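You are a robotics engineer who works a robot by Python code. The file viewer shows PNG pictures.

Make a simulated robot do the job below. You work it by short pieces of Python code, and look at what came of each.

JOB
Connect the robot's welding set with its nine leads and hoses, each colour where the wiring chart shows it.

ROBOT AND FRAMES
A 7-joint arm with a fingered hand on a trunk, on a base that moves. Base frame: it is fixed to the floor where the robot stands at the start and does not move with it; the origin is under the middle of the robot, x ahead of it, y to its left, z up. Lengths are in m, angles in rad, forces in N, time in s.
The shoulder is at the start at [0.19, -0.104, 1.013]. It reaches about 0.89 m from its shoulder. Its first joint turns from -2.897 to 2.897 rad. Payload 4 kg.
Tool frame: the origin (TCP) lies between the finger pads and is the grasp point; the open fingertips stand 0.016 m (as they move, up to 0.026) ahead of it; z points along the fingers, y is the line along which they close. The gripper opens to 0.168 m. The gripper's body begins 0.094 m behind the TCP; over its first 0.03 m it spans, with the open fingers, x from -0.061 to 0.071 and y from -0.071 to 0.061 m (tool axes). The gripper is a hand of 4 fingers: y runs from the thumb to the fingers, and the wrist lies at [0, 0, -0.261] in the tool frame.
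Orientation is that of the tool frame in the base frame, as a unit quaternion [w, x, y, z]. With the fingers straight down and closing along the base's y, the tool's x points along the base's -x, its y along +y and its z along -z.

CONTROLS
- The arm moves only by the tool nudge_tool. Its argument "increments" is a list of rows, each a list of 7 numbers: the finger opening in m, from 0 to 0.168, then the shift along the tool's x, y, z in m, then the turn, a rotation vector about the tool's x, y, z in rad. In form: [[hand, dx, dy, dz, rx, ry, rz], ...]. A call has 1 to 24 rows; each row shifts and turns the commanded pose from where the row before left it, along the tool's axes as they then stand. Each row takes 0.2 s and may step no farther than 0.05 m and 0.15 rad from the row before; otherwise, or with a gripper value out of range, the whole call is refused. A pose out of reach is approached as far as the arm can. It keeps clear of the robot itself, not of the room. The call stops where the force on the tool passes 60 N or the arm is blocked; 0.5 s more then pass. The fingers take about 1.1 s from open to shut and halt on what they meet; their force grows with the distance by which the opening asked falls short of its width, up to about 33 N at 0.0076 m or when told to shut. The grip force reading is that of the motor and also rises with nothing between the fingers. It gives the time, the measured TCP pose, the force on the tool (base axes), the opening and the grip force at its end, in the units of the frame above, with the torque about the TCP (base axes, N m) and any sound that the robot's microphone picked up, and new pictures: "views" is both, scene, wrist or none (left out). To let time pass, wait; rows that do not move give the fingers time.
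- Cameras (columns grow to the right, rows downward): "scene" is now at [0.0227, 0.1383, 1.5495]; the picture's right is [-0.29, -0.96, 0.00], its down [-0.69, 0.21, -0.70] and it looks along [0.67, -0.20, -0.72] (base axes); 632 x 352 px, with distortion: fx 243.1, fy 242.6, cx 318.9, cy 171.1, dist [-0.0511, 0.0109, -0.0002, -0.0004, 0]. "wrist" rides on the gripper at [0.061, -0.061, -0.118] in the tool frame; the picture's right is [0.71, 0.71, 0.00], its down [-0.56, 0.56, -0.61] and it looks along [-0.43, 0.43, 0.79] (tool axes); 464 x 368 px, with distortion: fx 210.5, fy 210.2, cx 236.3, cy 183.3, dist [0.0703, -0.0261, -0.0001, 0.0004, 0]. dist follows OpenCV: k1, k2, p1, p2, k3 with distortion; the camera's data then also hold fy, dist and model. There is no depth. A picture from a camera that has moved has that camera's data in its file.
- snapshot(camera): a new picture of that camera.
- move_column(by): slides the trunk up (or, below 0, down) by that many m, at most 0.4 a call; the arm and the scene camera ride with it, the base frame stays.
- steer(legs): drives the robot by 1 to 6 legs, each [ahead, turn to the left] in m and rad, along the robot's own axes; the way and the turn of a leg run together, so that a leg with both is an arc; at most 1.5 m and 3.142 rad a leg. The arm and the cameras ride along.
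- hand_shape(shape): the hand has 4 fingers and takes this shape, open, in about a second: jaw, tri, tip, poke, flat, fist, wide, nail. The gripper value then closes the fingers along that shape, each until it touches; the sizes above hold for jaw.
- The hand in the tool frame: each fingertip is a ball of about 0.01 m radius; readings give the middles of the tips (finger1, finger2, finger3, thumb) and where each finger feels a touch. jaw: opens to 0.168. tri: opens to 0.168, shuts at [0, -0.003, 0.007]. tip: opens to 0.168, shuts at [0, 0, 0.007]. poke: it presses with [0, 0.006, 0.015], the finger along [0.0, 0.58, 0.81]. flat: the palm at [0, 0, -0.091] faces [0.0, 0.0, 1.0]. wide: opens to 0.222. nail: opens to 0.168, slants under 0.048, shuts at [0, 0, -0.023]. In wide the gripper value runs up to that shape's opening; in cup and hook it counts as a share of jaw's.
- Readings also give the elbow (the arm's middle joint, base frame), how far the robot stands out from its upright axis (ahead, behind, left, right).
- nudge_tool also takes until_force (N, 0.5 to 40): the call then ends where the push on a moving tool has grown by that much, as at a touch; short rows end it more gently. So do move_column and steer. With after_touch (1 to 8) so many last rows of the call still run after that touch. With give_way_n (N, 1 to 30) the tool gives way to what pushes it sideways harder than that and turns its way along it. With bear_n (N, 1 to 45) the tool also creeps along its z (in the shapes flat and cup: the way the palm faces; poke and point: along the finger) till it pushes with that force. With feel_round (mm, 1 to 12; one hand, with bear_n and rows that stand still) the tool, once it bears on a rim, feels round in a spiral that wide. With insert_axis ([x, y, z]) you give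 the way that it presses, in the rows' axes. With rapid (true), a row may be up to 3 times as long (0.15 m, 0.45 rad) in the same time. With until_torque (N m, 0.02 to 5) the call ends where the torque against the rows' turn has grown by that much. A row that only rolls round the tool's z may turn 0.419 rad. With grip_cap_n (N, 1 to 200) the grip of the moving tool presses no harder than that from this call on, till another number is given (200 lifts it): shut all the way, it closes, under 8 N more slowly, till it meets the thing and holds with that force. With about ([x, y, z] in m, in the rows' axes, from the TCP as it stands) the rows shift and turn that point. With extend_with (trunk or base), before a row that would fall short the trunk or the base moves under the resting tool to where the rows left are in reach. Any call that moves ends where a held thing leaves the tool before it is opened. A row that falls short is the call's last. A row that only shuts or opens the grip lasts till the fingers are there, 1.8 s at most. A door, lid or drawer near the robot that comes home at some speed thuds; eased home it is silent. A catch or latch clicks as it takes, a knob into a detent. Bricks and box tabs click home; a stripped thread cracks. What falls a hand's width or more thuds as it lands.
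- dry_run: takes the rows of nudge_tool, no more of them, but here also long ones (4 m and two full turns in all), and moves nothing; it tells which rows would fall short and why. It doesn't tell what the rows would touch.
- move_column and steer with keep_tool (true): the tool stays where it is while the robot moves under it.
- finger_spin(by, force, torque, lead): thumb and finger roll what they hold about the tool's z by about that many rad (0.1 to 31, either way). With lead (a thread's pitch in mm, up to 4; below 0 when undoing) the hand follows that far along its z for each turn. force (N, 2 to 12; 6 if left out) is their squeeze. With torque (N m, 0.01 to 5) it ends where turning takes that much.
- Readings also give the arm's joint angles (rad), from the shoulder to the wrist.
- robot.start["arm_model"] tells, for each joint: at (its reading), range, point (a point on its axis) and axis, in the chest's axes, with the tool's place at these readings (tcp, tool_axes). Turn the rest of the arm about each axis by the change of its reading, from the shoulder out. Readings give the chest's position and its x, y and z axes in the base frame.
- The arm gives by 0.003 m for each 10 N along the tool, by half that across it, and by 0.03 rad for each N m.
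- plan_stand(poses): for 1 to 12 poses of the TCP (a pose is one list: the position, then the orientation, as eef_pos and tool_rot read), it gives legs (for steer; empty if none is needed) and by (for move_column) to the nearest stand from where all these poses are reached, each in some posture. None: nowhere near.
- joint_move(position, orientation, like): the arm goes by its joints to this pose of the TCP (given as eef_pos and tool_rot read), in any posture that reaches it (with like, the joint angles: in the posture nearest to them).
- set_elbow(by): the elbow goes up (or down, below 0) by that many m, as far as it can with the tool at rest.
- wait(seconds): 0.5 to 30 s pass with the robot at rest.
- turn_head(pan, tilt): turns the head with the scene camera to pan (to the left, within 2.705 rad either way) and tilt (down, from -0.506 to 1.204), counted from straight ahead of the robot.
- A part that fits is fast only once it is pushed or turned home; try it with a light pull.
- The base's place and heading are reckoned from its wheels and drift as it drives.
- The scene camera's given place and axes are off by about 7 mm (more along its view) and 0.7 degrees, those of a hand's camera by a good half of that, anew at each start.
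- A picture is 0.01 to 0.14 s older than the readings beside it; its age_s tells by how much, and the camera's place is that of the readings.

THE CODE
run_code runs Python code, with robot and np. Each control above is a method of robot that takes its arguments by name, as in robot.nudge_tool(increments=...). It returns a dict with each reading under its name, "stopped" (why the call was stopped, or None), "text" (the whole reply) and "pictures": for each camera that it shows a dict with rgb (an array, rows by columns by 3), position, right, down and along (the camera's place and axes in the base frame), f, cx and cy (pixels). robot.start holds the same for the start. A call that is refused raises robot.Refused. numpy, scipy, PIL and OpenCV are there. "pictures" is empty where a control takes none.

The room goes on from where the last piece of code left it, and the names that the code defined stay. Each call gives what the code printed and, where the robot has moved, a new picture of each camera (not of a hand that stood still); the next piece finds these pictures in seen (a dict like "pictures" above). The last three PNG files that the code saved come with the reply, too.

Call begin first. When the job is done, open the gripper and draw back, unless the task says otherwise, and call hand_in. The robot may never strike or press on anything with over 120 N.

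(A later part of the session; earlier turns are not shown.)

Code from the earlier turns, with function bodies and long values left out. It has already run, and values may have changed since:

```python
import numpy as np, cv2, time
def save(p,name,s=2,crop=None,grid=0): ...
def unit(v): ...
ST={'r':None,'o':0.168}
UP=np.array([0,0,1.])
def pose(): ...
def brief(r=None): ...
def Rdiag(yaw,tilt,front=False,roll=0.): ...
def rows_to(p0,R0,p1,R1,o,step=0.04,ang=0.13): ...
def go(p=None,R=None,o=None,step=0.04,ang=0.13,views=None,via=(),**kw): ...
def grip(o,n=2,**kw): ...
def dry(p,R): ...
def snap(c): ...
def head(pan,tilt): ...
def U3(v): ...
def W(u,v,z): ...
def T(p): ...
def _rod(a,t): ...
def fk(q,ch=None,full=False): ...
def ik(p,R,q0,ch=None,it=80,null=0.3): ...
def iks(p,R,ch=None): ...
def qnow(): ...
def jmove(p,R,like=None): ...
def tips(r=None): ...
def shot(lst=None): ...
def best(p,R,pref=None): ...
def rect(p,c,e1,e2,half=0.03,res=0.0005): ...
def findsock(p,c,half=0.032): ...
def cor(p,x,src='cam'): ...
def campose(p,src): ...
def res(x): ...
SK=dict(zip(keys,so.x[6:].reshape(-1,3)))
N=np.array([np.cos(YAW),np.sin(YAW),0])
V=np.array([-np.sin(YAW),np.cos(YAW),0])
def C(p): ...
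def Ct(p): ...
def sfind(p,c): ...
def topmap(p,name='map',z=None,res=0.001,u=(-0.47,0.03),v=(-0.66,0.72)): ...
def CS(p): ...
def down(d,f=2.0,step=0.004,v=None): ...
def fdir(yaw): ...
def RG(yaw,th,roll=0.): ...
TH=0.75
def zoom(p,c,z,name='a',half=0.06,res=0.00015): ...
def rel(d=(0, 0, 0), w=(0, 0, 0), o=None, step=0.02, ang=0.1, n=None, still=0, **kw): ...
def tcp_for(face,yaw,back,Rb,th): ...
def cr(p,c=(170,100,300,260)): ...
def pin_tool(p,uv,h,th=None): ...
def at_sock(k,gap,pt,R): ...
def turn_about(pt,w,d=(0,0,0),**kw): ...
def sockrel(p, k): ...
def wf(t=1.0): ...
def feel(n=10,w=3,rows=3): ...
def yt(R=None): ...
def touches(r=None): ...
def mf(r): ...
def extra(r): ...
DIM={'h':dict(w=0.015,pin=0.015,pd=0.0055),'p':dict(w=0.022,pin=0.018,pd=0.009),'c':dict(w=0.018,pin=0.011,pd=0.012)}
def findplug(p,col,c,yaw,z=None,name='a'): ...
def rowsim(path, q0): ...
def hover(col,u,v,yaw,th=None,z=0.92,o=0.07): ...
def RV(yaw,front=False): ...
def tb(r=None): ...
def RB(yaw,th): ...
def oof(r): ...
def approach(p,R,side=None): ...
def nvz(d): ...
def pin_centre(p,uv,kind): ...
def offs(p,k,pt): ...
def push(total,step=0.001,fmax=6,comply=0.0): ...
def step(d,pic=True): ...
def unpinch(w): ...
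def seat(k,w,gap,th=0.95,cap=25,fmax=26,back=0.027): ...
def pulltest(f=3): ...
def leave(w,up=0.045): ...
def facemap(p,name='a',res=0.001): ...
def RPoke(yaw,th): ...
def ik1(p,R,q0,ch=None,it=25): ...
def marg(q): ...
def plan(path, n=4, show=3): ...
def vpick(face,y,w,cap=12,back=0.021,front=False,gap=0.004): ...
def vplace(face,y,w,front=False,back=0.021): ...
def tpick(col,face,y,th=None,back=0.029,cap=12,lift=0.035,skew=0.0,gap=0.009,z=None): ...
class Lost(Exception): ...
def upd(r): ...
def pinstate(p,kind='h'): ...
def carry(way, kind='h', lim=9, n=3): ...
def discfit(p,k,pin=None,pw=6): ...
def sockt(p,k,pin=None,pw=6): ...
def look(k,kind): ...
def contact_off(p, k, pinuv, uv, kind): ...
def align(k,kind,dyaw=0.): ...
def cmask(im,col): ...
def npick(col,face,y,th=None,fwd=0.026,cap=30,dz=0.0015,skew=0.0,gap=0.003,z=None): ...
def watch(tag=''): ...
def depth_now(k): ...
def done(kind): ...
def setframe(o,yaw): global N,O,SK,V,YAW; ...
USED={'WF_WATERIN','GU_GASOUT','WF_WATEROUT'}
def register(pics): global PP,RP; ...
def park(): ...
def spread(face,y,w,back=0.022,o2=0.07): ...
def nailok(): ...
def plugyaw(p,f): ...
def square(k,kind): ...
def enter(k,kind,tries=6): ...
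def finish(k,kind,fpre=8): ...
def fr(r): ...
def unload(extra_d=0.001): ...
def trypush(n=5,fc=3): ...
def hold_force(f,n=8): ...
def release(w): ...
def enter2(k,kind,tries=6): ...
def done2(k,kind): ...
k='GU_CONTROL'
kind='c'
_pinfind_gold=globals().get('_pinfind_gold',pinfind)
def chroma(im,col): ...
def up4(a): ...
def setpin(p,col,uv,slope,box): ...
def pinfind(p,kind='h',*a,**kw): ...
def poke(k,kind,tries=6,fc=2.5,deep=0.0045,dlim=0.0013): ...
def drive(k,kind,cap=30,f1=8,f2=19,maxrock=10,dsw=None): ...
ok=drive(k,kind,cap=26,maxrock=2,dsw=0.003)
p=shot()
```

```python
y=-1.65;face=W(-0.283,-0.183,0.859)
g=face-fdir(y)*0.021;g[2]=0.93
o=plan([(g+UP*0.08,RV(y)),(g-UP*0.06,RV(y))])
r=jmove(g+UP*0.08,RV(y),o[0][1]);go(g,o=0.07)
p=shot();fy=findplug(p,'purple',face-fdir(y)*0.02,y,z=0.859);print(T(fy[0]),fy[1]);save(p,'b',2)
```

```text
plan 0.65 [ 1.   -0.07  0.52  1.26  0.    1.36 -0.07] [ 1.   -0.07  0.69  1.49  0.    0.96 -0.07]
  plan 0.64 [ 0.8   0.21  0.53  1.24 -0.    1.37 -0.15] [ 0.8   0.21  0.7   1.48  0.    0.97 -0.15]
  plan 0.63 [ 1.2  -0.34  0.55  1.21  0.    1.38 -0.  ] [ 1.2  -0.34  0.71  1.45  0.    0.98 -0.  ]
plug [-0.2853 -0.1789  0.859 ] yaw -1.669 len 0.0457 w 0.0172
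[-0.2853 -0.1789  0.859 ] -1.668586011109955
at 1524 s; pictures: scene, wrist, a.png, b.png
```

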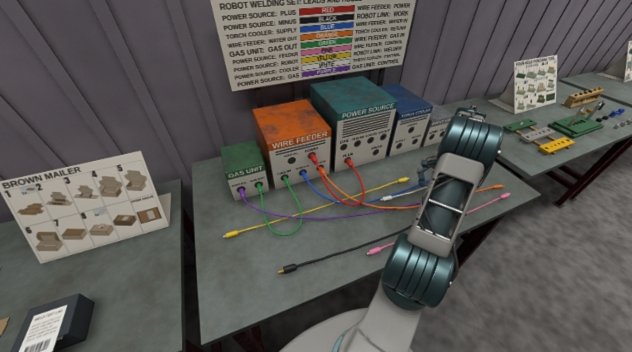

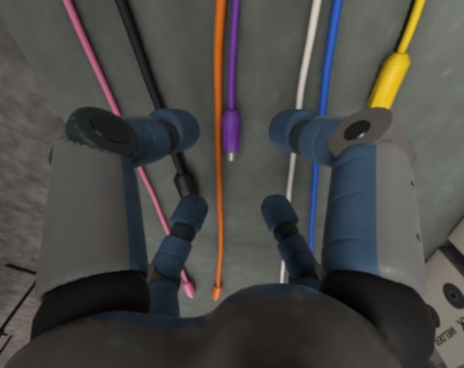

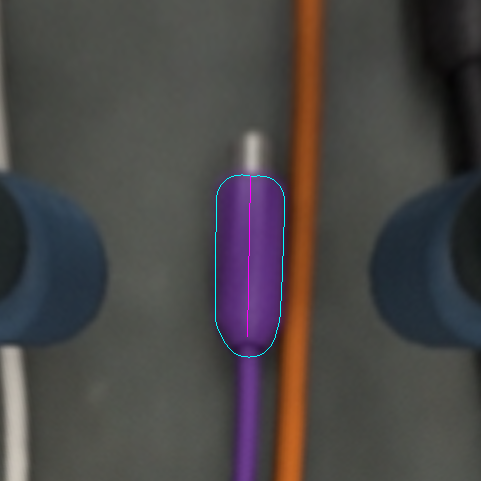

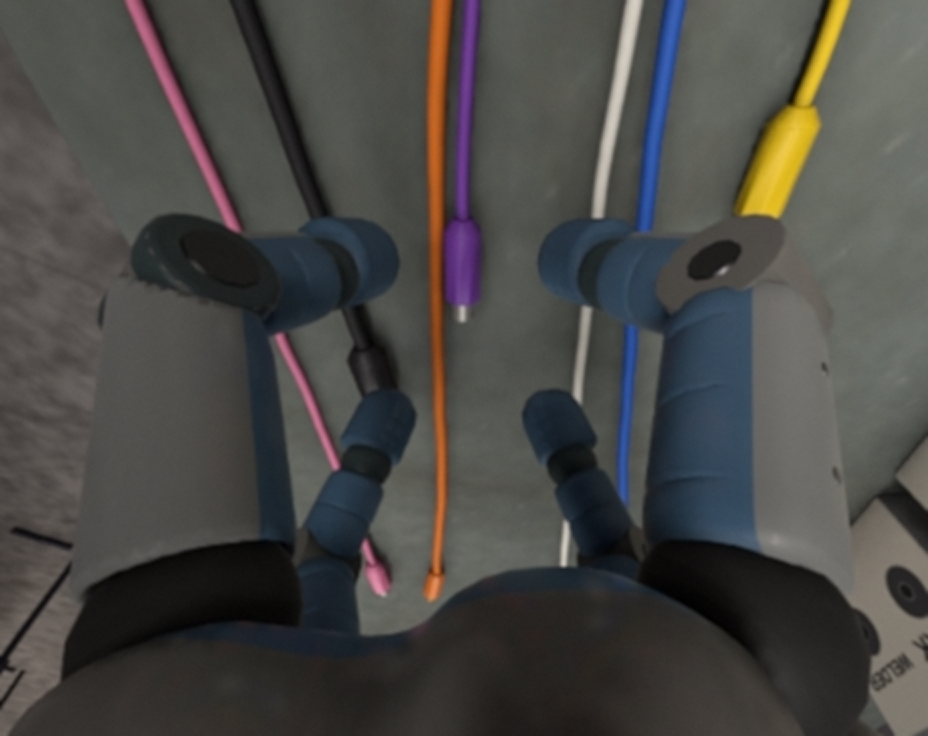

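```python
face,y=fy;f=fdir(y);side=np.cross(f,UP)  # to the right of the plug's direction
print(nvz(side))
c=face+f*(0.011+0.024)-side*0.007;c[2]=0
go(c+UP*0.90,RV(y),o=oof(0.011));go(c+UP*0.882,step=0.008,until_force=4)
down(0.018,3,0.002);tb();rel(UP*0.0008)
r=rel(side*0.036,step=0.004,until_force=6,still=2);tb()
p0=shot()
rel(-side*0.012,step=0.004);rel(UP*0.055-f*0.04-side*0.015,o=0.07,step=0.015,still=2)
p=shot();fy=findplug(p,'purple',face-fdir(y)*0.02,y,z=0.859);print(T(fy[0]),fy[1]);save(np.hstack([p0['rgb'],p['rgb']]),'b',1.5)
```

```text
[-0.9952  0.0976  0.    ]
  T [-0.2824 -0.2163  0.8685] F [0.0188 0.1991 1.    ] o 0.0043 gf 0.0 r [0.0124, 0.0118, 0.0122, 0.0125] touch [None, None, None, None] [] stopped in row 9: the force on the tool changed by as much a
  T [-0.316  -0.2109  0.8699] F [ 0.1699 -0.3275  0.12  ] o 0.0043 gf 0.1 r [0.0124, 0.0118, 0.0122, 0.0125] touch [None, None, None, None] [] 
plug [-0.285  -0.1779  0.859 ] yaw -1.665 len 0.0448 w 0.0173
[-0.285  -0.1779  0.859 ] -1.6649669605976465
at 1535 s; pictures: scene, wrist, a.png, b.png
```

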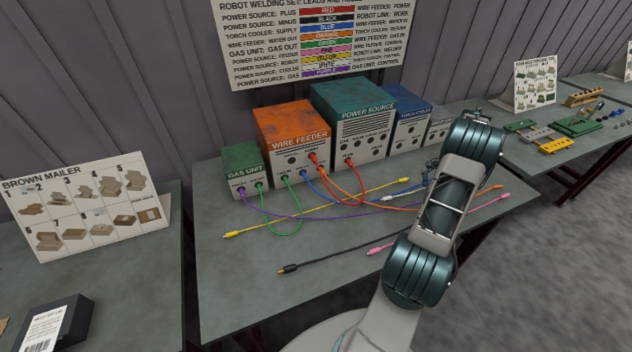

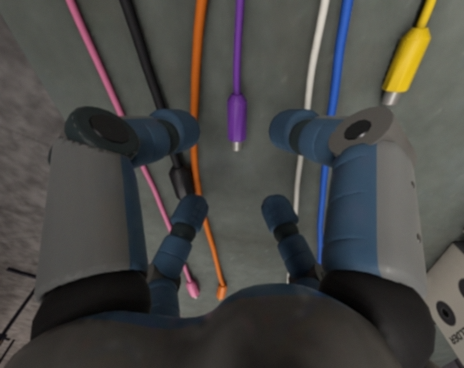

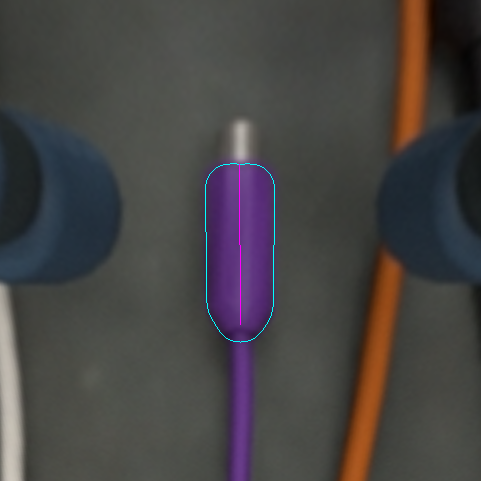

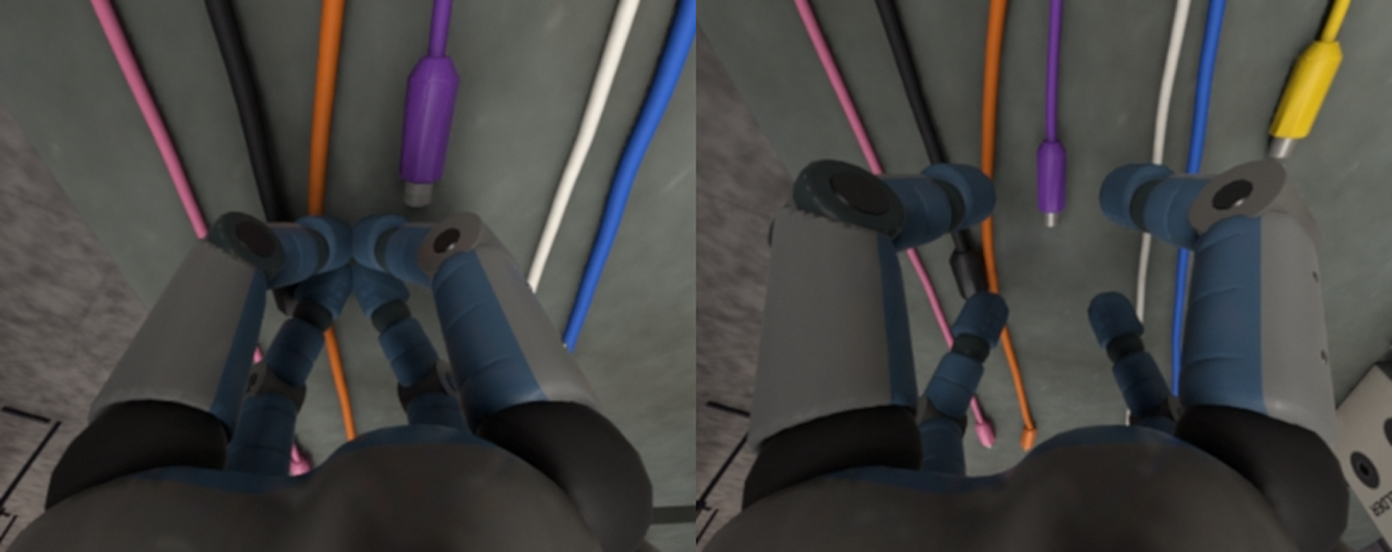

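```python
face,y=fy;k='PS_GAS';kind='c'
g=face-fdir(y)*0.025+UP*0.02
path=[(g+UP*0.12,RG(y,TH)),(g,RG(y,TH)),(W(-0.25,-0.11,0.93),RG(-1.25,TH)),(W(-0.18,-0.01,0.97),RG(-0.6,0.8)),(SK[k]-N*0.06+UP*0.015,RG(0,0.85)),(SK[k]-N*0.025+UP*0.015,RG(0,0.95))]
o=plan(path)
go(pose()[0]+UP*0.07)
if o[0][0]>0.1:
    r=jmove(*path[0],o[0][1]);print(qnow())
    c=T(face-fdir(y)*0.02);fy=hover('purple',c[0],c[1],y);face,y=fy
    p=npick('purple',face,y,fwd=0.025,cap=22,dz=0.0005)
    grip(0.0,2,grip_cap_n=17);tb()
    p0=shot()
    rel(UP*0.012,step=0.004,still=3);tb()
    p1=shot()
    save(p1,'a',10,crop=(205,125,265,215),grid=5)
```

```text
plan 0.28 [-0.8   1.75  0.9   0.94  0.57  0.6   2.57] [-0.8   1.84  0.87  1.18 -0.84  0.33  1.92]
  plan 0.22 [-0.6   1.57  0.73  1.25  0.52  0.49  2.64] [-0.6   1.65  0.73  1.44 -0.82  0.26  1.82]
  plan 0.16 [-0.4   1.36  0.59  1.48  0.5   0.4   2.7 ] [-0.4   1.45  0.61  1.65 -0.8   0.19  1.76]
[-0.716  1.674  0.82   1.047  0.559  0.579  2.581]
plug [-0.2846 -0.1752  0.859 ] yaw -1.668 len 0.0425 w 0.0168
plug [-0.2845 -0.1757  0.859 ] yaw -1.669 len 0.0428 w 0.0173
  T [-0.2818 -0.1505  0.8779] F [ 0.1991 -0.0188  1.5   ] o 0.0346 gf 0.0 r [0.0268, 0.026, 0.0255, 0.027] touch [None, [-0.0058, 0.0272, 0.0181], [-0.0266, 0.0058, 0.0169], None] [] stopped in row 9: the force on the tool changed by as much a
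  T [-0.283  -0.151   0.8785] F [0.0842 0.2532 0.16  ] o 0.0099 gf 22.7 r [0.0094, 0.0201, 0.0207, 0.0069] touch [None, [-0.0039, 0.0157, 0.0047], [-0.0153, 0.0039, 0.0044], None] [] 
  T [-0.283  -0.151   0.8785] F [-0.1605  0.427  -0.01  ] o 0.0097 gf 17.4 r [0.0109, 0.0201, 0.0207, 0.0063] touch [None, [-0.0052, 0.0158, 0.0045], [-0.0156, 0.0038, 0.0051], None] [] 
  T [-0.281  -0.151   0.8912] F [ 0.101   0.6433 -0.17  ] o 0.0097 gf 17.4 r [0.0109, 0.0201, 0.0207, 0.0075] touch [None, [-0.0046, 0.0168, 0.0057], [-0.0157, 0.0033, 0.005], None] []
at 1554 s; pictures: scene, wrist, a.png
```

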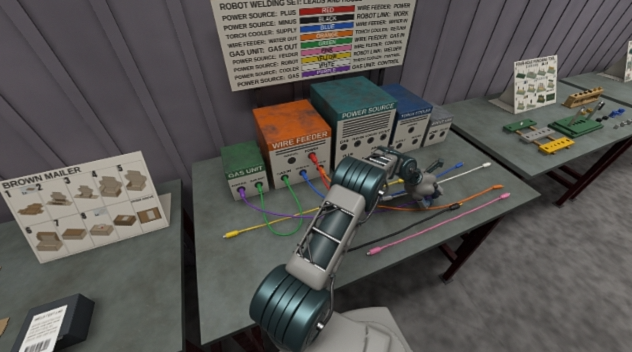

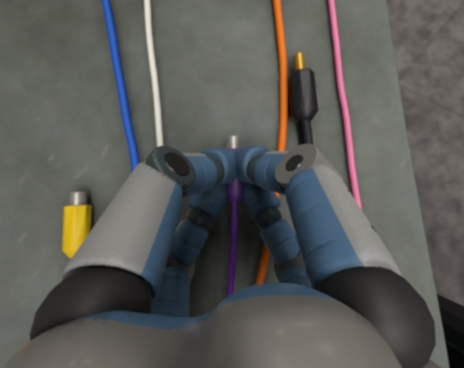

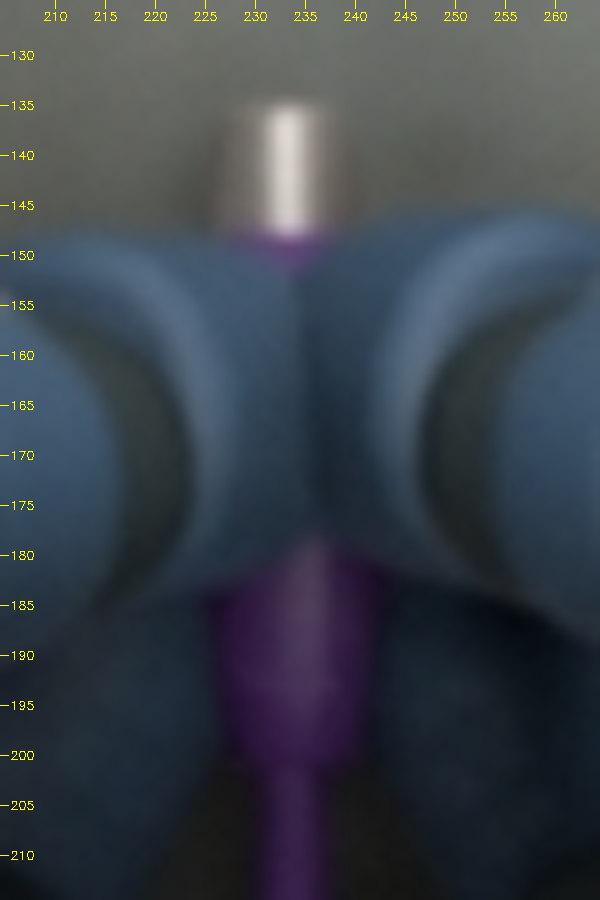

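```python
uv0=np.array([232.9,134.5]);setpin(p1,'purple',uv0,0.015,(224,144,243,154))
ST['h']=-0.0195;ST['guard']=True
pt=pin_centre(p1,uv0,kind);print(pt)
R1=RG(0,0.79);P=at_sock(k,0.022,pt,R1);print(T(P))
p=carry([(W(-0.275,-0.14,0.915),RG(-1.55,TH)),(W(-0.24,-0.10,0.935),RG(-1.2,TH)),(W(-0.18,-0.02,0.965),RG(-0.7,0.77)),(W(-0.11,0.055,0.99),RG(-0.25,0.79)),(P,R1)],kind,lim=4)
save(p,'b',4,crop=(160,60,310,230))
```

```text
[ 0.0091 -0.0103  0.0394]
[-0.0593  0.0769  0.9985]
   at [-0.2765 -0.1392  0.9155] -1.56 pin [232.9 134.5] r [0.0201, 0.0207] [ 0.2 -0.1 -0.6] q7 2.656
   at [-0.2594 -0.1192  0.9237] -1.38 pin [233.1 134.5] r [0.0201, 0.0207] [-0.   0.2 -0.3] q7 2.562
   at [-0.2387 -0.1004  0.9365] -1.2 pin [233.  134.5] r [0.0201, 0.0207] [ 0.  -0.3 -0.2] q7 2.456
   at [-0.2092 -0.0607  0.949 ] -0.95 pin [232.9 134.6] r [0.0201, 0.0207] [-0.1 -0.7 -0.2] q7 2.309
   at [-0.1805 -0.0212  0.9647] -0.7 pin [233.  134.6] r [0.0201, 0.0207] [-0.4 -0.1 -0.3] q7 2.152
   at [-0.1444  0.0174  0.9793] -0.46 pin [232.8 134.7] r [0.0201, 0.0207] [ 0.   0.  -0.7] q7 2.042
   at [-0.11    0.0563  0.9888] -0.25 pin [234.7 134.8] r [0.0201, 0.0207] [-0.   0.  -0.2] q7 1.96
   at [-0.0591  0.0753  0.9991] -0.0 pin [232.4 134.6] r [0.0201, 0.0207] [-0.5 -0.2 -0.6] q7 1.946
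at 1568 s; pictures: scene, wrist, b.png
```

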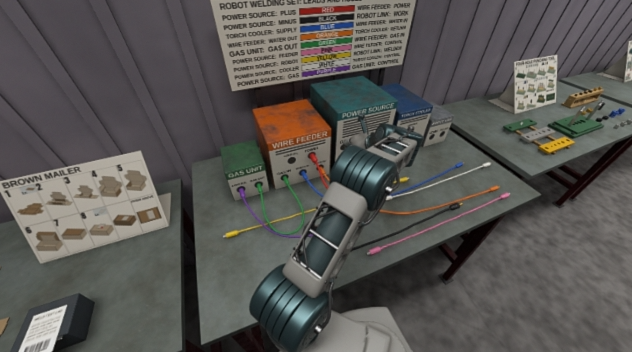

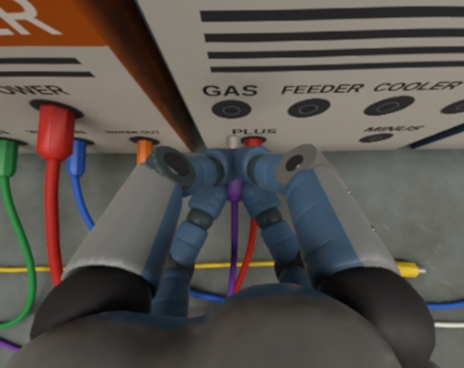

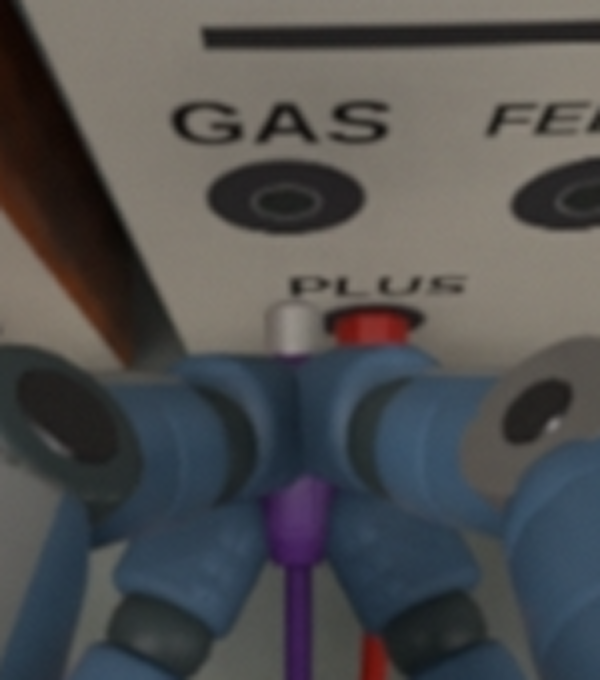

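```python
def chroma(im,col):
    f=im.astype(np.float32);R_,G_,B_=f[...,0],f[...,1],f[...,2];s=f.sum(2)+30
    if col=='purple': return np.clip((np.minimum(R_,B_)-G_)/s,0,1)
    if col=='pink': return np.clip(np.minimum(R_-G_,2*(B_-G_))/s,0,1)
    if col=='yellow': return np.clip((np.minimum(R_,1.2*G_)-B_)/s-0.05,0,1)
    if col=='white': return R_/255
setpin(p1,'purple',uv0,0.015,(224,144,243,154))
print(pinfind(p,'c'),ST['pin']['score'])
ST['guard']=False
ok=enter2(k,kind,4);print(ok,T(pose()[0]),yt(),qnow())
```

```text
(array([232.4212, 134.706 ]), 0.015) 0.9595102071762085
 far [ 0.0229  0.0005 -0.0008] 336 [232.5 134.7]
 near [0.0122 0.006  0.0001] 317 [239.4 143.5] [-0.6307  0.3409 -0.59  ]
  [-0.0009 -0.0042 -0.0001] yaw -0.027
  try 0 moved 0.001 [-0.035   0.0816  0.9981] F [-8.9 -0.8  1.6] depth 0.001 off [-3.81 -2.15] pin-hole [-4.94 -2.77] 248
  try 1 moved 0.001 [-0.0353  0.081   0.9969] F [-5.1 -0.   1.2] depth 0.0006 off [-3.72  0.38] pin-hole [-4.83 -1.73] 263
  try 2 moved 0.003 [-0.0341  0.0787  0.9962] F [-2.5 -1.8  0.3] depth 0.0028 off [-1.72 -4.94] pin-hole [-2.33 -4.13] 206
True [-0.0341  0.0786  0.9962] (np.float64(-0.010060726022266448), np.float64(0.7849677002102737), np.float64(0.000582514469633086)) [-0.784  1.782  0.85   1.108 -0.757  0.534  1.981]
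at 1582 s; pictures: scene, wrist, a.png
```

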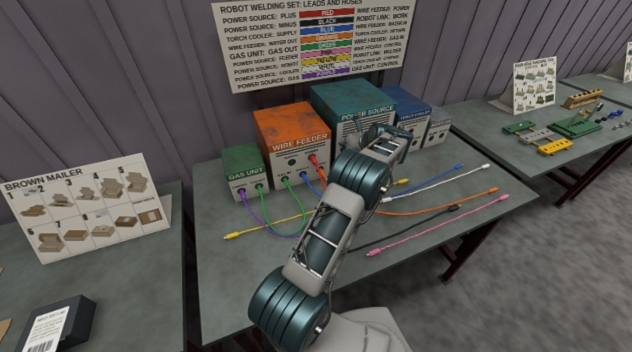

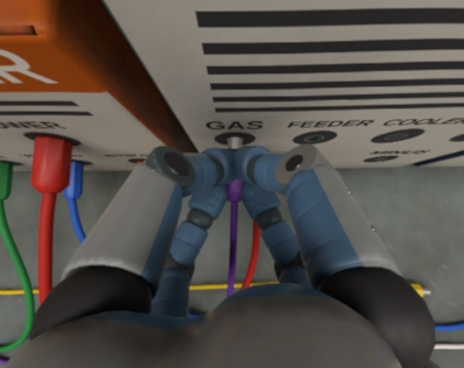

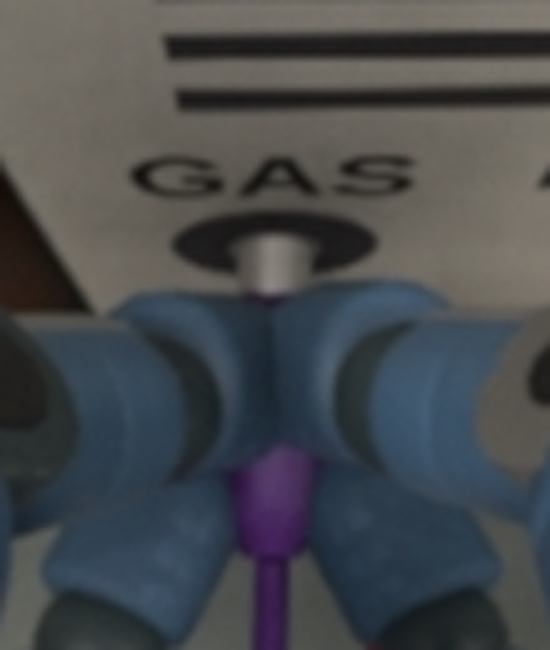

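```python
def pinfind(p,kind='h',*a,**kw):
    if kind!='c': return _pinfind_gold(p,kind,*a,**kw)
    P=ST['pin'];x0,y0,x1,y1=P['box'];m=4
    S=cv2.matchTemplate(up4(chroma(p['rgb'],P['col'])[y0-m:y1+m,x0-m:x1+m]),P['t'],cv2.TM_CCOEFF_NORMED)
    _,sc,_,(i,j)=cv2.minMaxLoc(S);P['score']=sc
    if sc<0.75 or not(0<i<S.shape[1]-1 and 0<j<S.shape[0]-1):
        print('   (tracker unsure',round(sc,2),')');return P.get('last',P['uv']).copy(),P['slope']
    di=0.5*(S[j,i-1]-S[j,i+1])/(S[j,i-1]-2*S[j,i]+S[j,i+1]);dj=0.5*(S[j-1,i]-S[j+1,i])/(S[j-1,i]-2*S[j,i]+S[j+1,i])
    P['last']=P['uv']+np.array([i+di,j+dj])/4-m
    return P['last'].copy(),P['slope']
rel(-V*0.0008,still=2)
ok=drive(k,kind,cap=22,maxrock=5,dsw=0.0045);print(ok)
p=shot();save(p,'a',5,crop=(180,90,290,220))
```

```text
[-6.5 -0.1  0.7] [-0.0302  0.0781  0.996 ] dep 0.0061 [-0.009  0.783 -0.   ] r [0.0201, 0.0207] [] 
   [-8.7 -0.2  0.4] [-0.0266  0.077   0.9971] dep 0.0101 [-0.005  0.78  -0.004] r [0.0201, 0.0207] [] 
   [-9.   0.3  0.4] [-0.0251  0.0771  0.9966] dep 0.0123 [-0.005  0.78  -0.004] r [0.0201, 0.0207] ['heard: snap'] 
True
at 1592 s; pictures: scene, wrist, a.png
```

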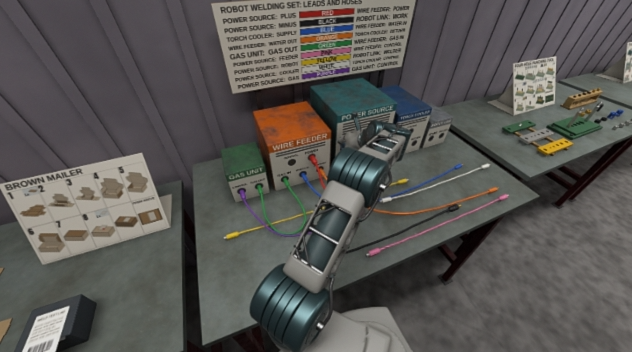

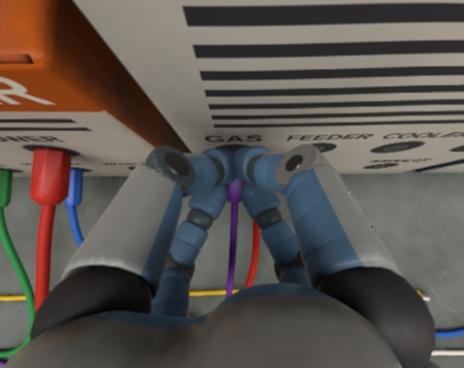

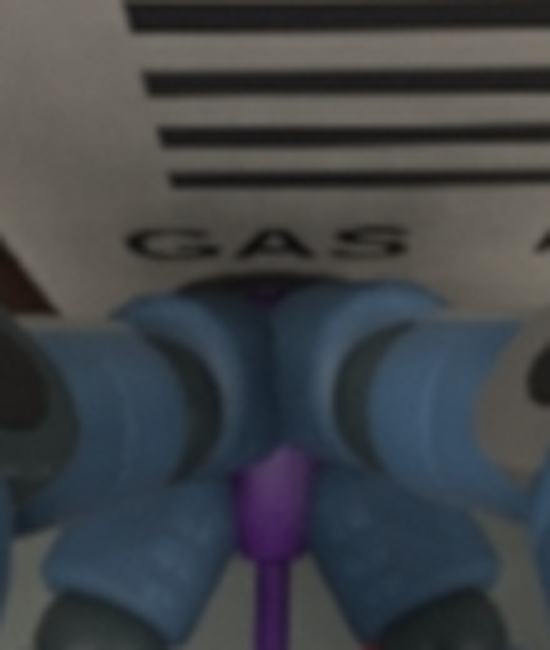

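```python
def done2(k,kind):
    ST['guard']=False
    if fr(ST['r'])[0]>-12: r=rel(N*0.0015,still=2);print('  home',fr(r),T(r['eef_pos']),extra(r))
    pulltest(3.5);p=release(DIM[kind]['w']);ST['guard']=True;USED.add(k)
    save(cr(p,(170,90,300,220)),'a',4)
    return park()
s=done2(k,kind)
```

```text
home [-10.8  -0.3  -0. ] [-0.0238  0.0765  0.9967] []
   pull [-0.0242  0.0766  0.9964] [-4.1 -1.3  1. ] []
   pull [-0.0244  0.0771  0.9972] [ 3.  -1.5 -0.2] []
   pull [-0.0246  0.0771  0.997 ] [ 4.1 -1.4 -0.5] []
  rel [ 3.1 -0.1  0.9]
  rel [0.6 0.2 0.5]
  rel [ 0.2 -0.4  0.5]
  rel [0.2 0.6 0.5]
  T [-0.0523  0.0762  1.0419] F [ 0.1803 -0.2179  0.8   ] o 0.0472 gf 0.1 r [0.0327, 0.0325, 0.0327, 0.0322] touch [None, None, None, None] []
at 1610 s; pictures: scene, wrist, a.png, map.png
```

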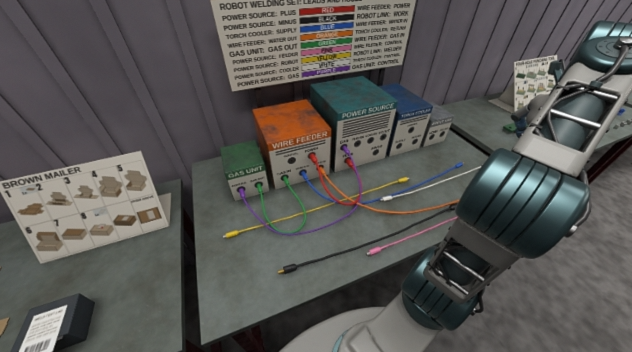

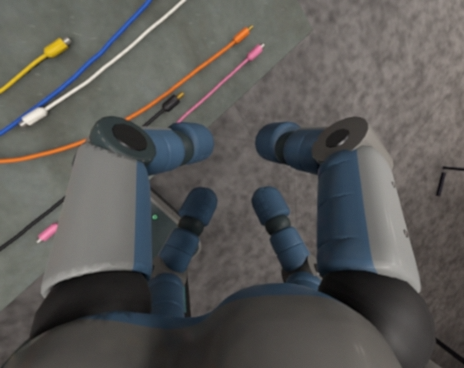

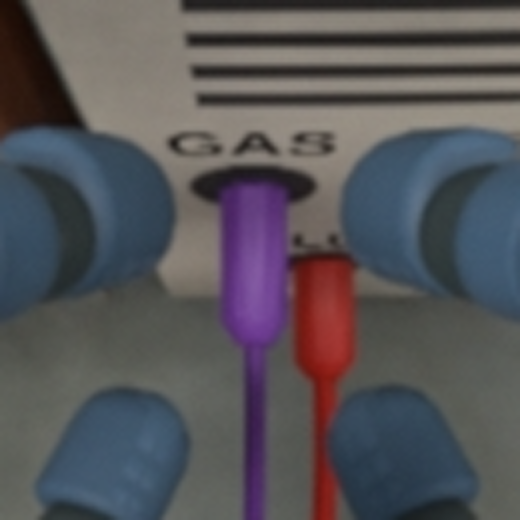

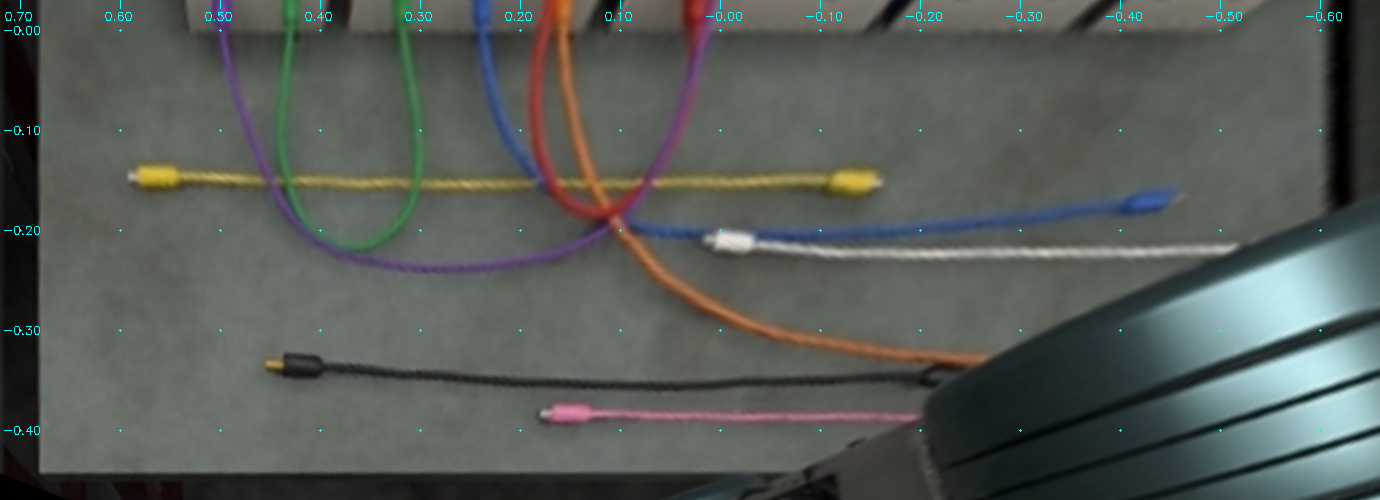

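```python
y=1.57;face=W(-0.383,0.167,0.859);k='WF_CONTROL';kind='c'
g=face-fdir(y)*0.025+UP*0.02
way=[(W(-0.37,0.17,0.93),RG(1.45,TH)),(W(-0.29,0.24,0.96),RG(1.0,TH)),(W(-0.19,0.285,0.99),RG(0.5,0.77)),(W(-0.11,0.295,1.0),RG(0.15,0.79))]
path=[(g+UP*0.12,RG(y,TH)),(g,RG(y,TH))]+way+[(SK[k]-N*0.025+UP*0.018,RG(0,0.8))]
o=plan(path,show=5)
if o[0][0]>0.1:
    r=jmove(*path[0],o[0][1]);print(qnow())
    fy=hover('pink',-0.383,0.15,y);print(T(fy[0]),fy[1])
```

```text
plan 0.15 [ 1.6  -0.71  0.4   1.93 -1.31  1.11  1.03] [ 1.6  -1.91  0.62  1.46  0.23  0.28  2.51]
  plan 0.1 [ 1.4  -0.42  0.3   2.06 -1.25  1.16  0.89] [ 1.4  -1.73  0.5   1.65  0.24  0.21  2.54]
  plan -0.02 [ 1.2  -0.12  0.24  2.15 -1.2   1.22  0.76] [ 1.2  -1.54  0.39  1.82  0.24  0.15  2.56]
  plan -0.1 [ 1.    0.2   0.21  2.18 -1.17  1.3   0.65] [ 1.   -1.32  0.28  1.98  0.23  0.1   2.56]
  plan -0.17 [ 0.8   0.5   0.22  2.17 -1.14  1.37  0.55] [ 0.8  -1.08  0.19  2.12  0.2   0.06  2.54]
[ 1.607 -0.717  0.394  1.932 -1.302  1.11   1.021]
plug [-0.3834  0.173   0.859 ] yaw 1.562 len 0.0443 w 0.0182
[-0.3834  0.173   0.859 ] 1.5615256855322575
at 1614 s; pictures: scene, wrist, a.png
```

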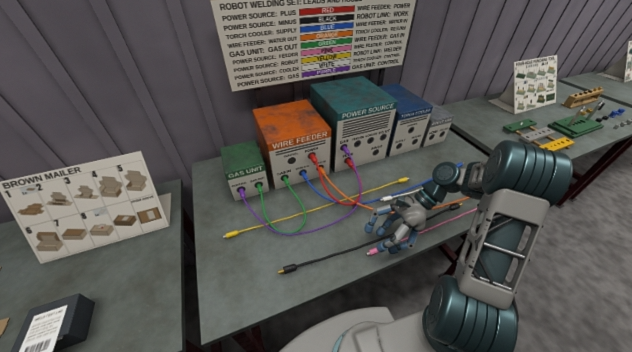

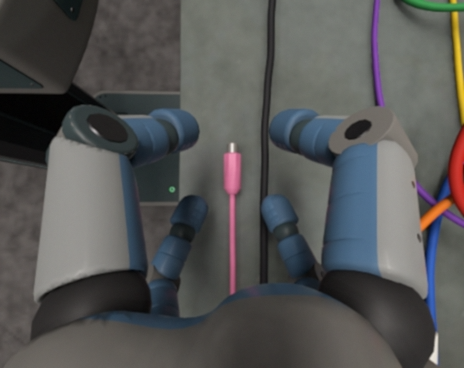

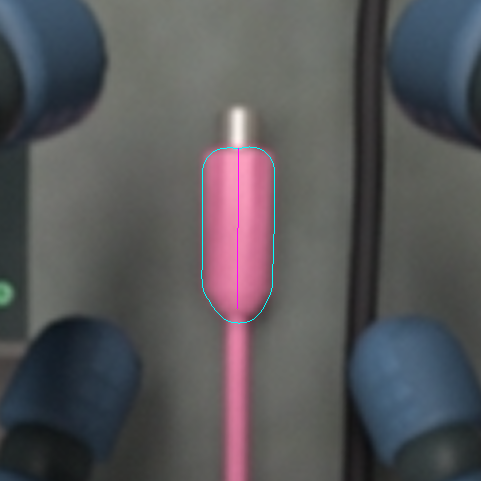

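```python
def autopin(p,col):
    g=up4(p['rgb'][120:156,215:252].astype(np.float32).min(2));c=up4(chroma(p['rgb'],col)[120:156,215:252])
    band=g[int(17.5*4):int(23*4)].mean(0);x=int(np.argmax(band));w=np.clip(band-(band[x]+np.median(band))/2,0,None);w[:max(0,x-20)]=0;w[x+20:]=0
    xc=(w*np.arange(len(w))).sum()/w.sum()
    pr=g[:,int(xc)-4:int(xc)+5].mean(1);hi=pr[70:92].mean();lo=pr[8:32].mean();i=np.nonzero((pr[:-1]<(hi+lo)/2)&(pr[1:]>=(hi+lo)/2))[0];i=i[i<80][-1]
    yt_=i+((hi+lo)/2-pr[i])/(pr[i+1]-pr[i])
    uv=np.array([(xc+.5)/4-.5+215,(yt_+.5)/4-.5+120])
    cr_=chroma(p['rgb'],col)[186:198,218:250].mean(0);w=np.clip(cr_-cr_.max()*0.4,0,None);xr=218+(w*np.arange(32)).sum()/w.sum()
    print('  pin',np.round(uv,2),'contrast',round(hi-lo),'rear x',round(xr,2))
    return uv,(xr-uv[0])/(192-uv[1])
def cpick(col,face,y,gap=0.003,fwd=0.026,skew=0.0):
    p=npick(col,face,y,fwd=fwd,cap=22,dz=0.0005,gap=gap,skew=skew)
    grip(0.0,2,grip_cap_n=17);tb()
    rel(UP*0.012,step=0.004,still=3);tb()
    p1=shot();save(p1,'a',8,crop=(205,120,265,215),grid=5)
    return p1
face,y=fy
p1=cpick('pink',face,y,gap=0.002);uv0,sl=autopin(p1,'pink');print(sl,ST['h'])
```

```text
plug [-0.3837  0.1725  0.859 ] yaw 1.561 len 0.0438 w 0.0183
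  T [-0.3839  0.1451  0.8781] F [ 0.0336 -0.7063  1.5   ] o 0.0324 gf 0.2 r [0.0259, 0.025, 0.0253, 0.0255] touch [None, [-0.0062, 0.025, 0.0176], [-0.0254, 0.0058, 0.0169], None] [] stopped in row 8: the force on the tool changed by as much a
  T [-0.3839  0.1449  0.8781] F [-0.1446  0.0639  0.18  ] o 0.009 gf 22.0 r [0.0102, 0.0207, 0.0204, 0.0069] touch [None, [-0.0036, 0.0163, 0.0054], [-0.0155, 0.0043, 0.0066], None] [] 
  T [-0.3839  0.1449  0.8781] F [-0.0008 -0.2209 -0.02  ] o 0.0089 gf 17.8 r [0.0102, 0.0207, 0.0199, 0.0069] touch [None, [-0.0036, 0.0157, 0.0056], [-0.0162, 0.0042, 0.0067], None] [] 
  T [-0.384   0.1445  0.89  ] F [ 0.0612 -0.0962  0.06  ] o 0.0089 gf 16.8 r [0.0102, 0.0207, 0.0199, 0.0069] touch [None, [-0.0039, 0.016, 0.0065], [-0.0161, 0.0042, 0.006], None] [] 
  pin [234.44 133.17] contrast 115 rear x 234.21
-0.003914708591768549 -0.019100000000000006
at 1626 s; pictures: scene, wrist, a.png
```

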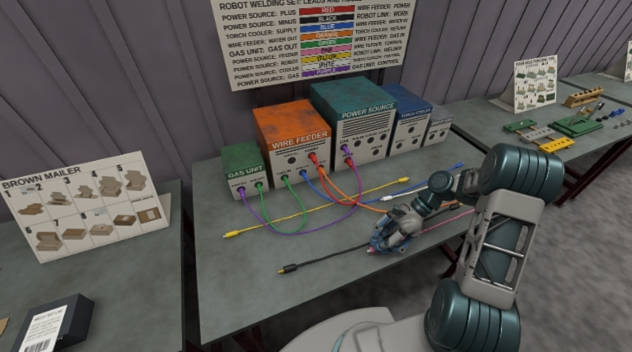

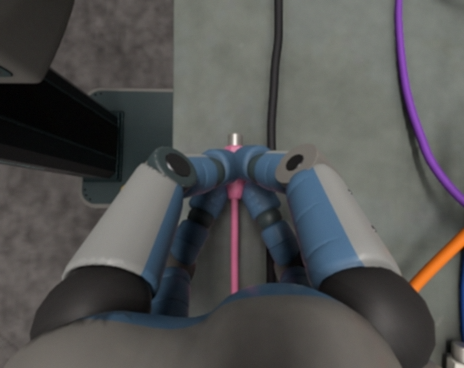

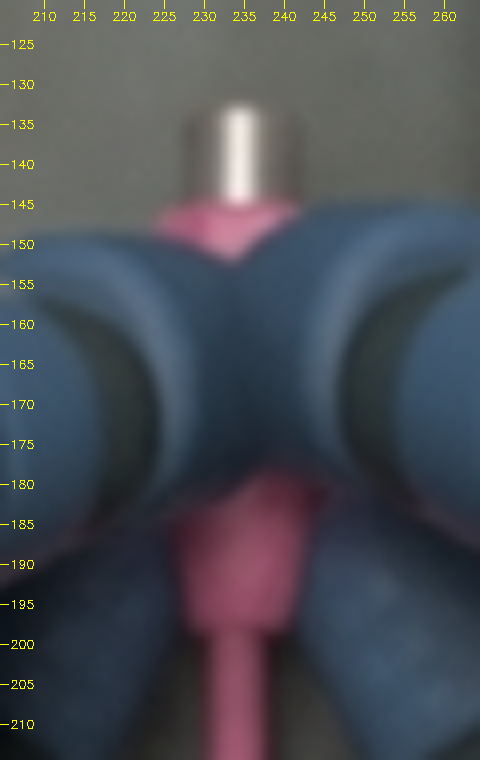

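```python
setpin(p1,'pink',uv0,sl,(222,142,246,154));ST['guard']=True
pt=pin_centre(p1,uv0,kind);print(pt)
R1=RG(0,0.78);P=at_sock(k,0.022,pt,R1);print(T(P))
p=carry(way+[(P,R1)],kind,lim=3)
save(p,'b',4,crop=(160,60,310,230))
```

```text
[ 0.0106 -0.0101  0.0397]
[-0.0604  0.2948  0.9987]
   at [-0.3685  0.172   0.931 ] 1.45 pin [234.4 133.2] r [0.0207, 0.0199] [-0.3 -0.  -0. ] q7 0.785
   at [-0.3303  0.2045  0.9449] 1.22 pin [234.2 133.3] r [0.0207, 0.0199] [ 0.1 -0.5 -0.4] q7 0.997
   at [-0.2902  0.2386  0.9594] 1.0 pin [234.2 133.3] r [0.0207, 0.0199] [ 0.1 -0.1 -0.5] q7 1.246
   at [-0.2393  0.2627  0.9726] 0.74 pin [234.1 133.3] r [0.0207, 0.0199] [-0.3  0.   0.3] q7 1.585
   at [-0.19    0.2853  0.9908] 0.5 pin [234.  133.4] r [0.0207, 0.0199] [ 0.  -0.2 -0.4] q7 1.99
   at [-0.1494  0.2906  0.9958] 0.33 pin [234.1 133.5] r [0.0207, 0.0199] [-0.1 -0.2 -0.3] q7 2.234
   at [-0.1098  0.2964  1.0014] 0.15 pin [234.  133.5] r [0.0207, 0.0199] [-0.  -0.1 -0.1] q7 2.466
   at [-0.062   0.2937  0.9992] 0.0 pin [234.1 133.5] r [0.0207, 0.0199] [-0.4 -0.3 -0.2] q7 2.583
at 1641 s; pictures: scene, wrist, b.png
```

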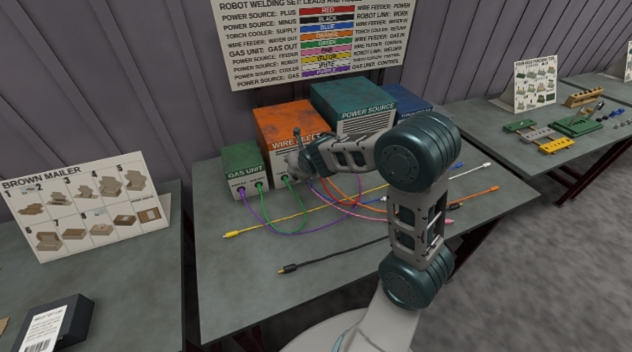

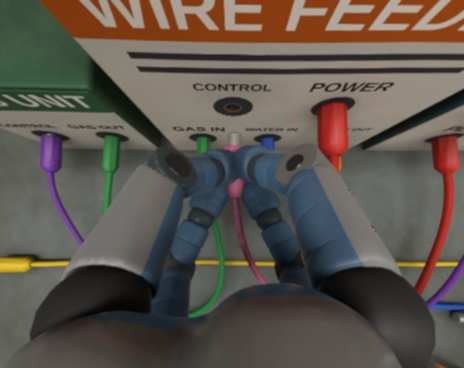

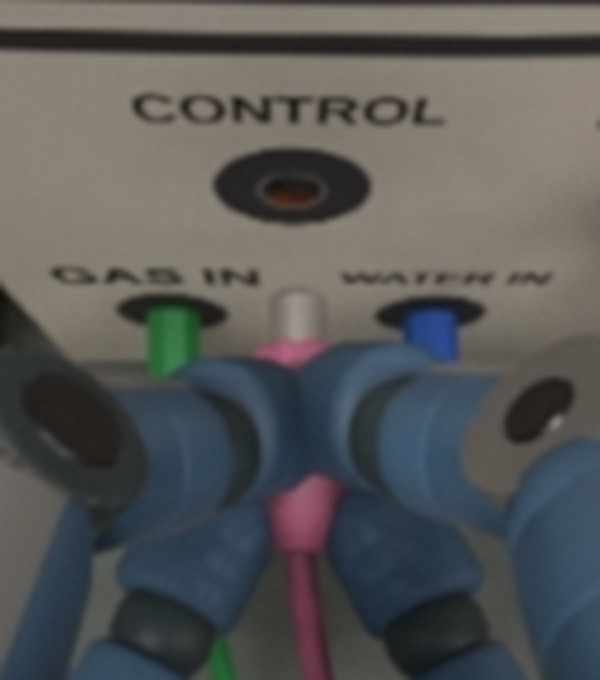

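```python
ST['guard']=False
ok=enter2(k,kind,4);print(ok,T(pose()[0]),yt(),qnow())
if ok:
    ok=drive(k,kind,cap=22,maxrock=5,dsw=0.0045);print(ok)
    p=shot();save(p,'b',5,crop=(180,90,290,220))
```

```text
far [ 0.0239  0.001  -0.0005] 344 [234.2 133.4]
 near [0.005  0.0005 0.0002] 294 [233.9 133.3] [ 0.0105 -0.1014 -0.43  ]
  [ 0.0018 -0.0002  0.001 ] yaw 0.004
  try 0 moved 0.005 [-0.036   0.2957  0.9975] F [-2.8 -0.5 -0.1] depth 0.0019 off [-0.1  -3.87] pin-hole [-0.06 -3.74] 267
True [-0.036   0.2957  0.9975] (np.float64(0.00017024433456292874), np.float64(0.786125644233544), np.float64(0.004470480999400267)) [ 0.942 -1.271  0.227  2.054  0.23   0.099  2.559]
   [-7.6 -0.4  1.1] [-0.0314  0.2938  0.9971] dep 0.0054 [-0.002  0.78   0.006] r [0.0212, 0.0196] [] 
   [-9.2 -0.4  0.6] [-0.0276  0.2954  0.9985] dep 0.0094 [-0.001  0.78   0.007] r [0.0212, 0.0196] ['heard: snap'] 
True
at 1665 s; pictures: scene, wrist, a.png, b.png
```

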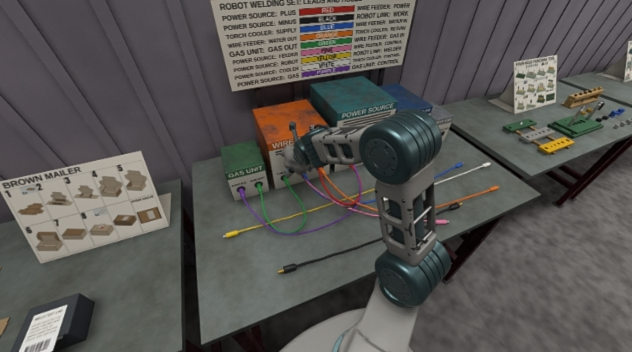

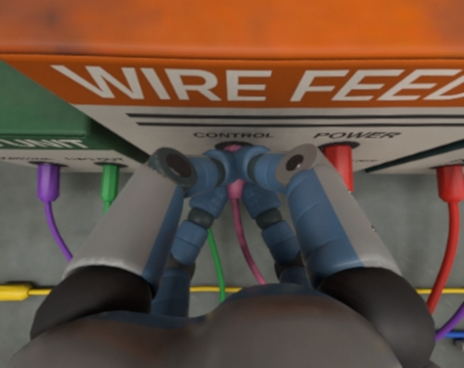

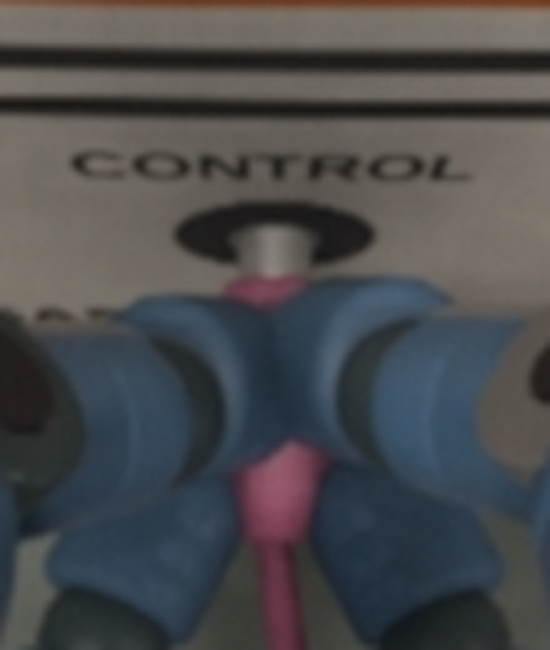

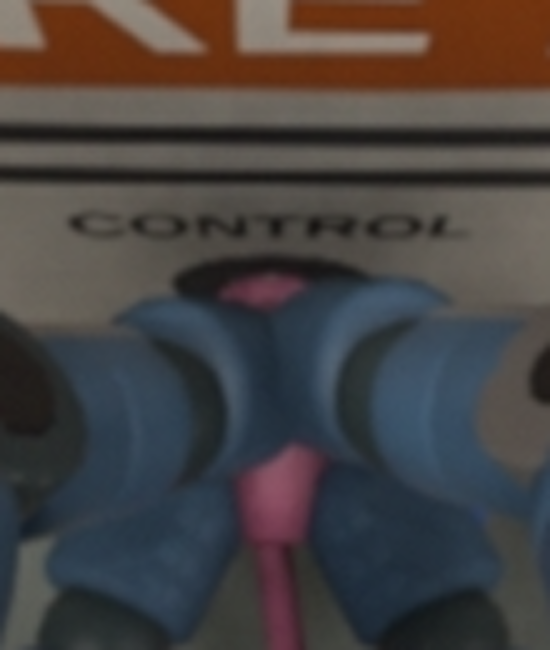

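```python
s=done2(k,kind)
```

```text
home [-9.9 -0.   0. ] [-0.027   0.2938  0.9978] []
   pull [-0.0273  0.2945  0.9975] [-1.4 -0.2 -0.1] []
   pull [-0.0278  0.2946  0.9979] [ 3.4  0.  -2.4] []
   pull [-0.0282  0.2954  0.9979] [ 4.   0.3 -1.1] []
  rel [0.2 0.2 0.7]
  rel [ 0.2 -0.7  0.8]
  rel [-0.2 -0.7  1. ]
  rel [0.  0.5 1. ]
  T [-0.056   0.2949  1.0443] F [-0.7346 -0.3323 -0.5   ] o 0.0459 gf 0.1 r [0.033, 0.0325, 0.0328, 0.0336] touch [None, None, None, None] []
at 1684 s; pictures: scene, wrist, a.png, map.png
```

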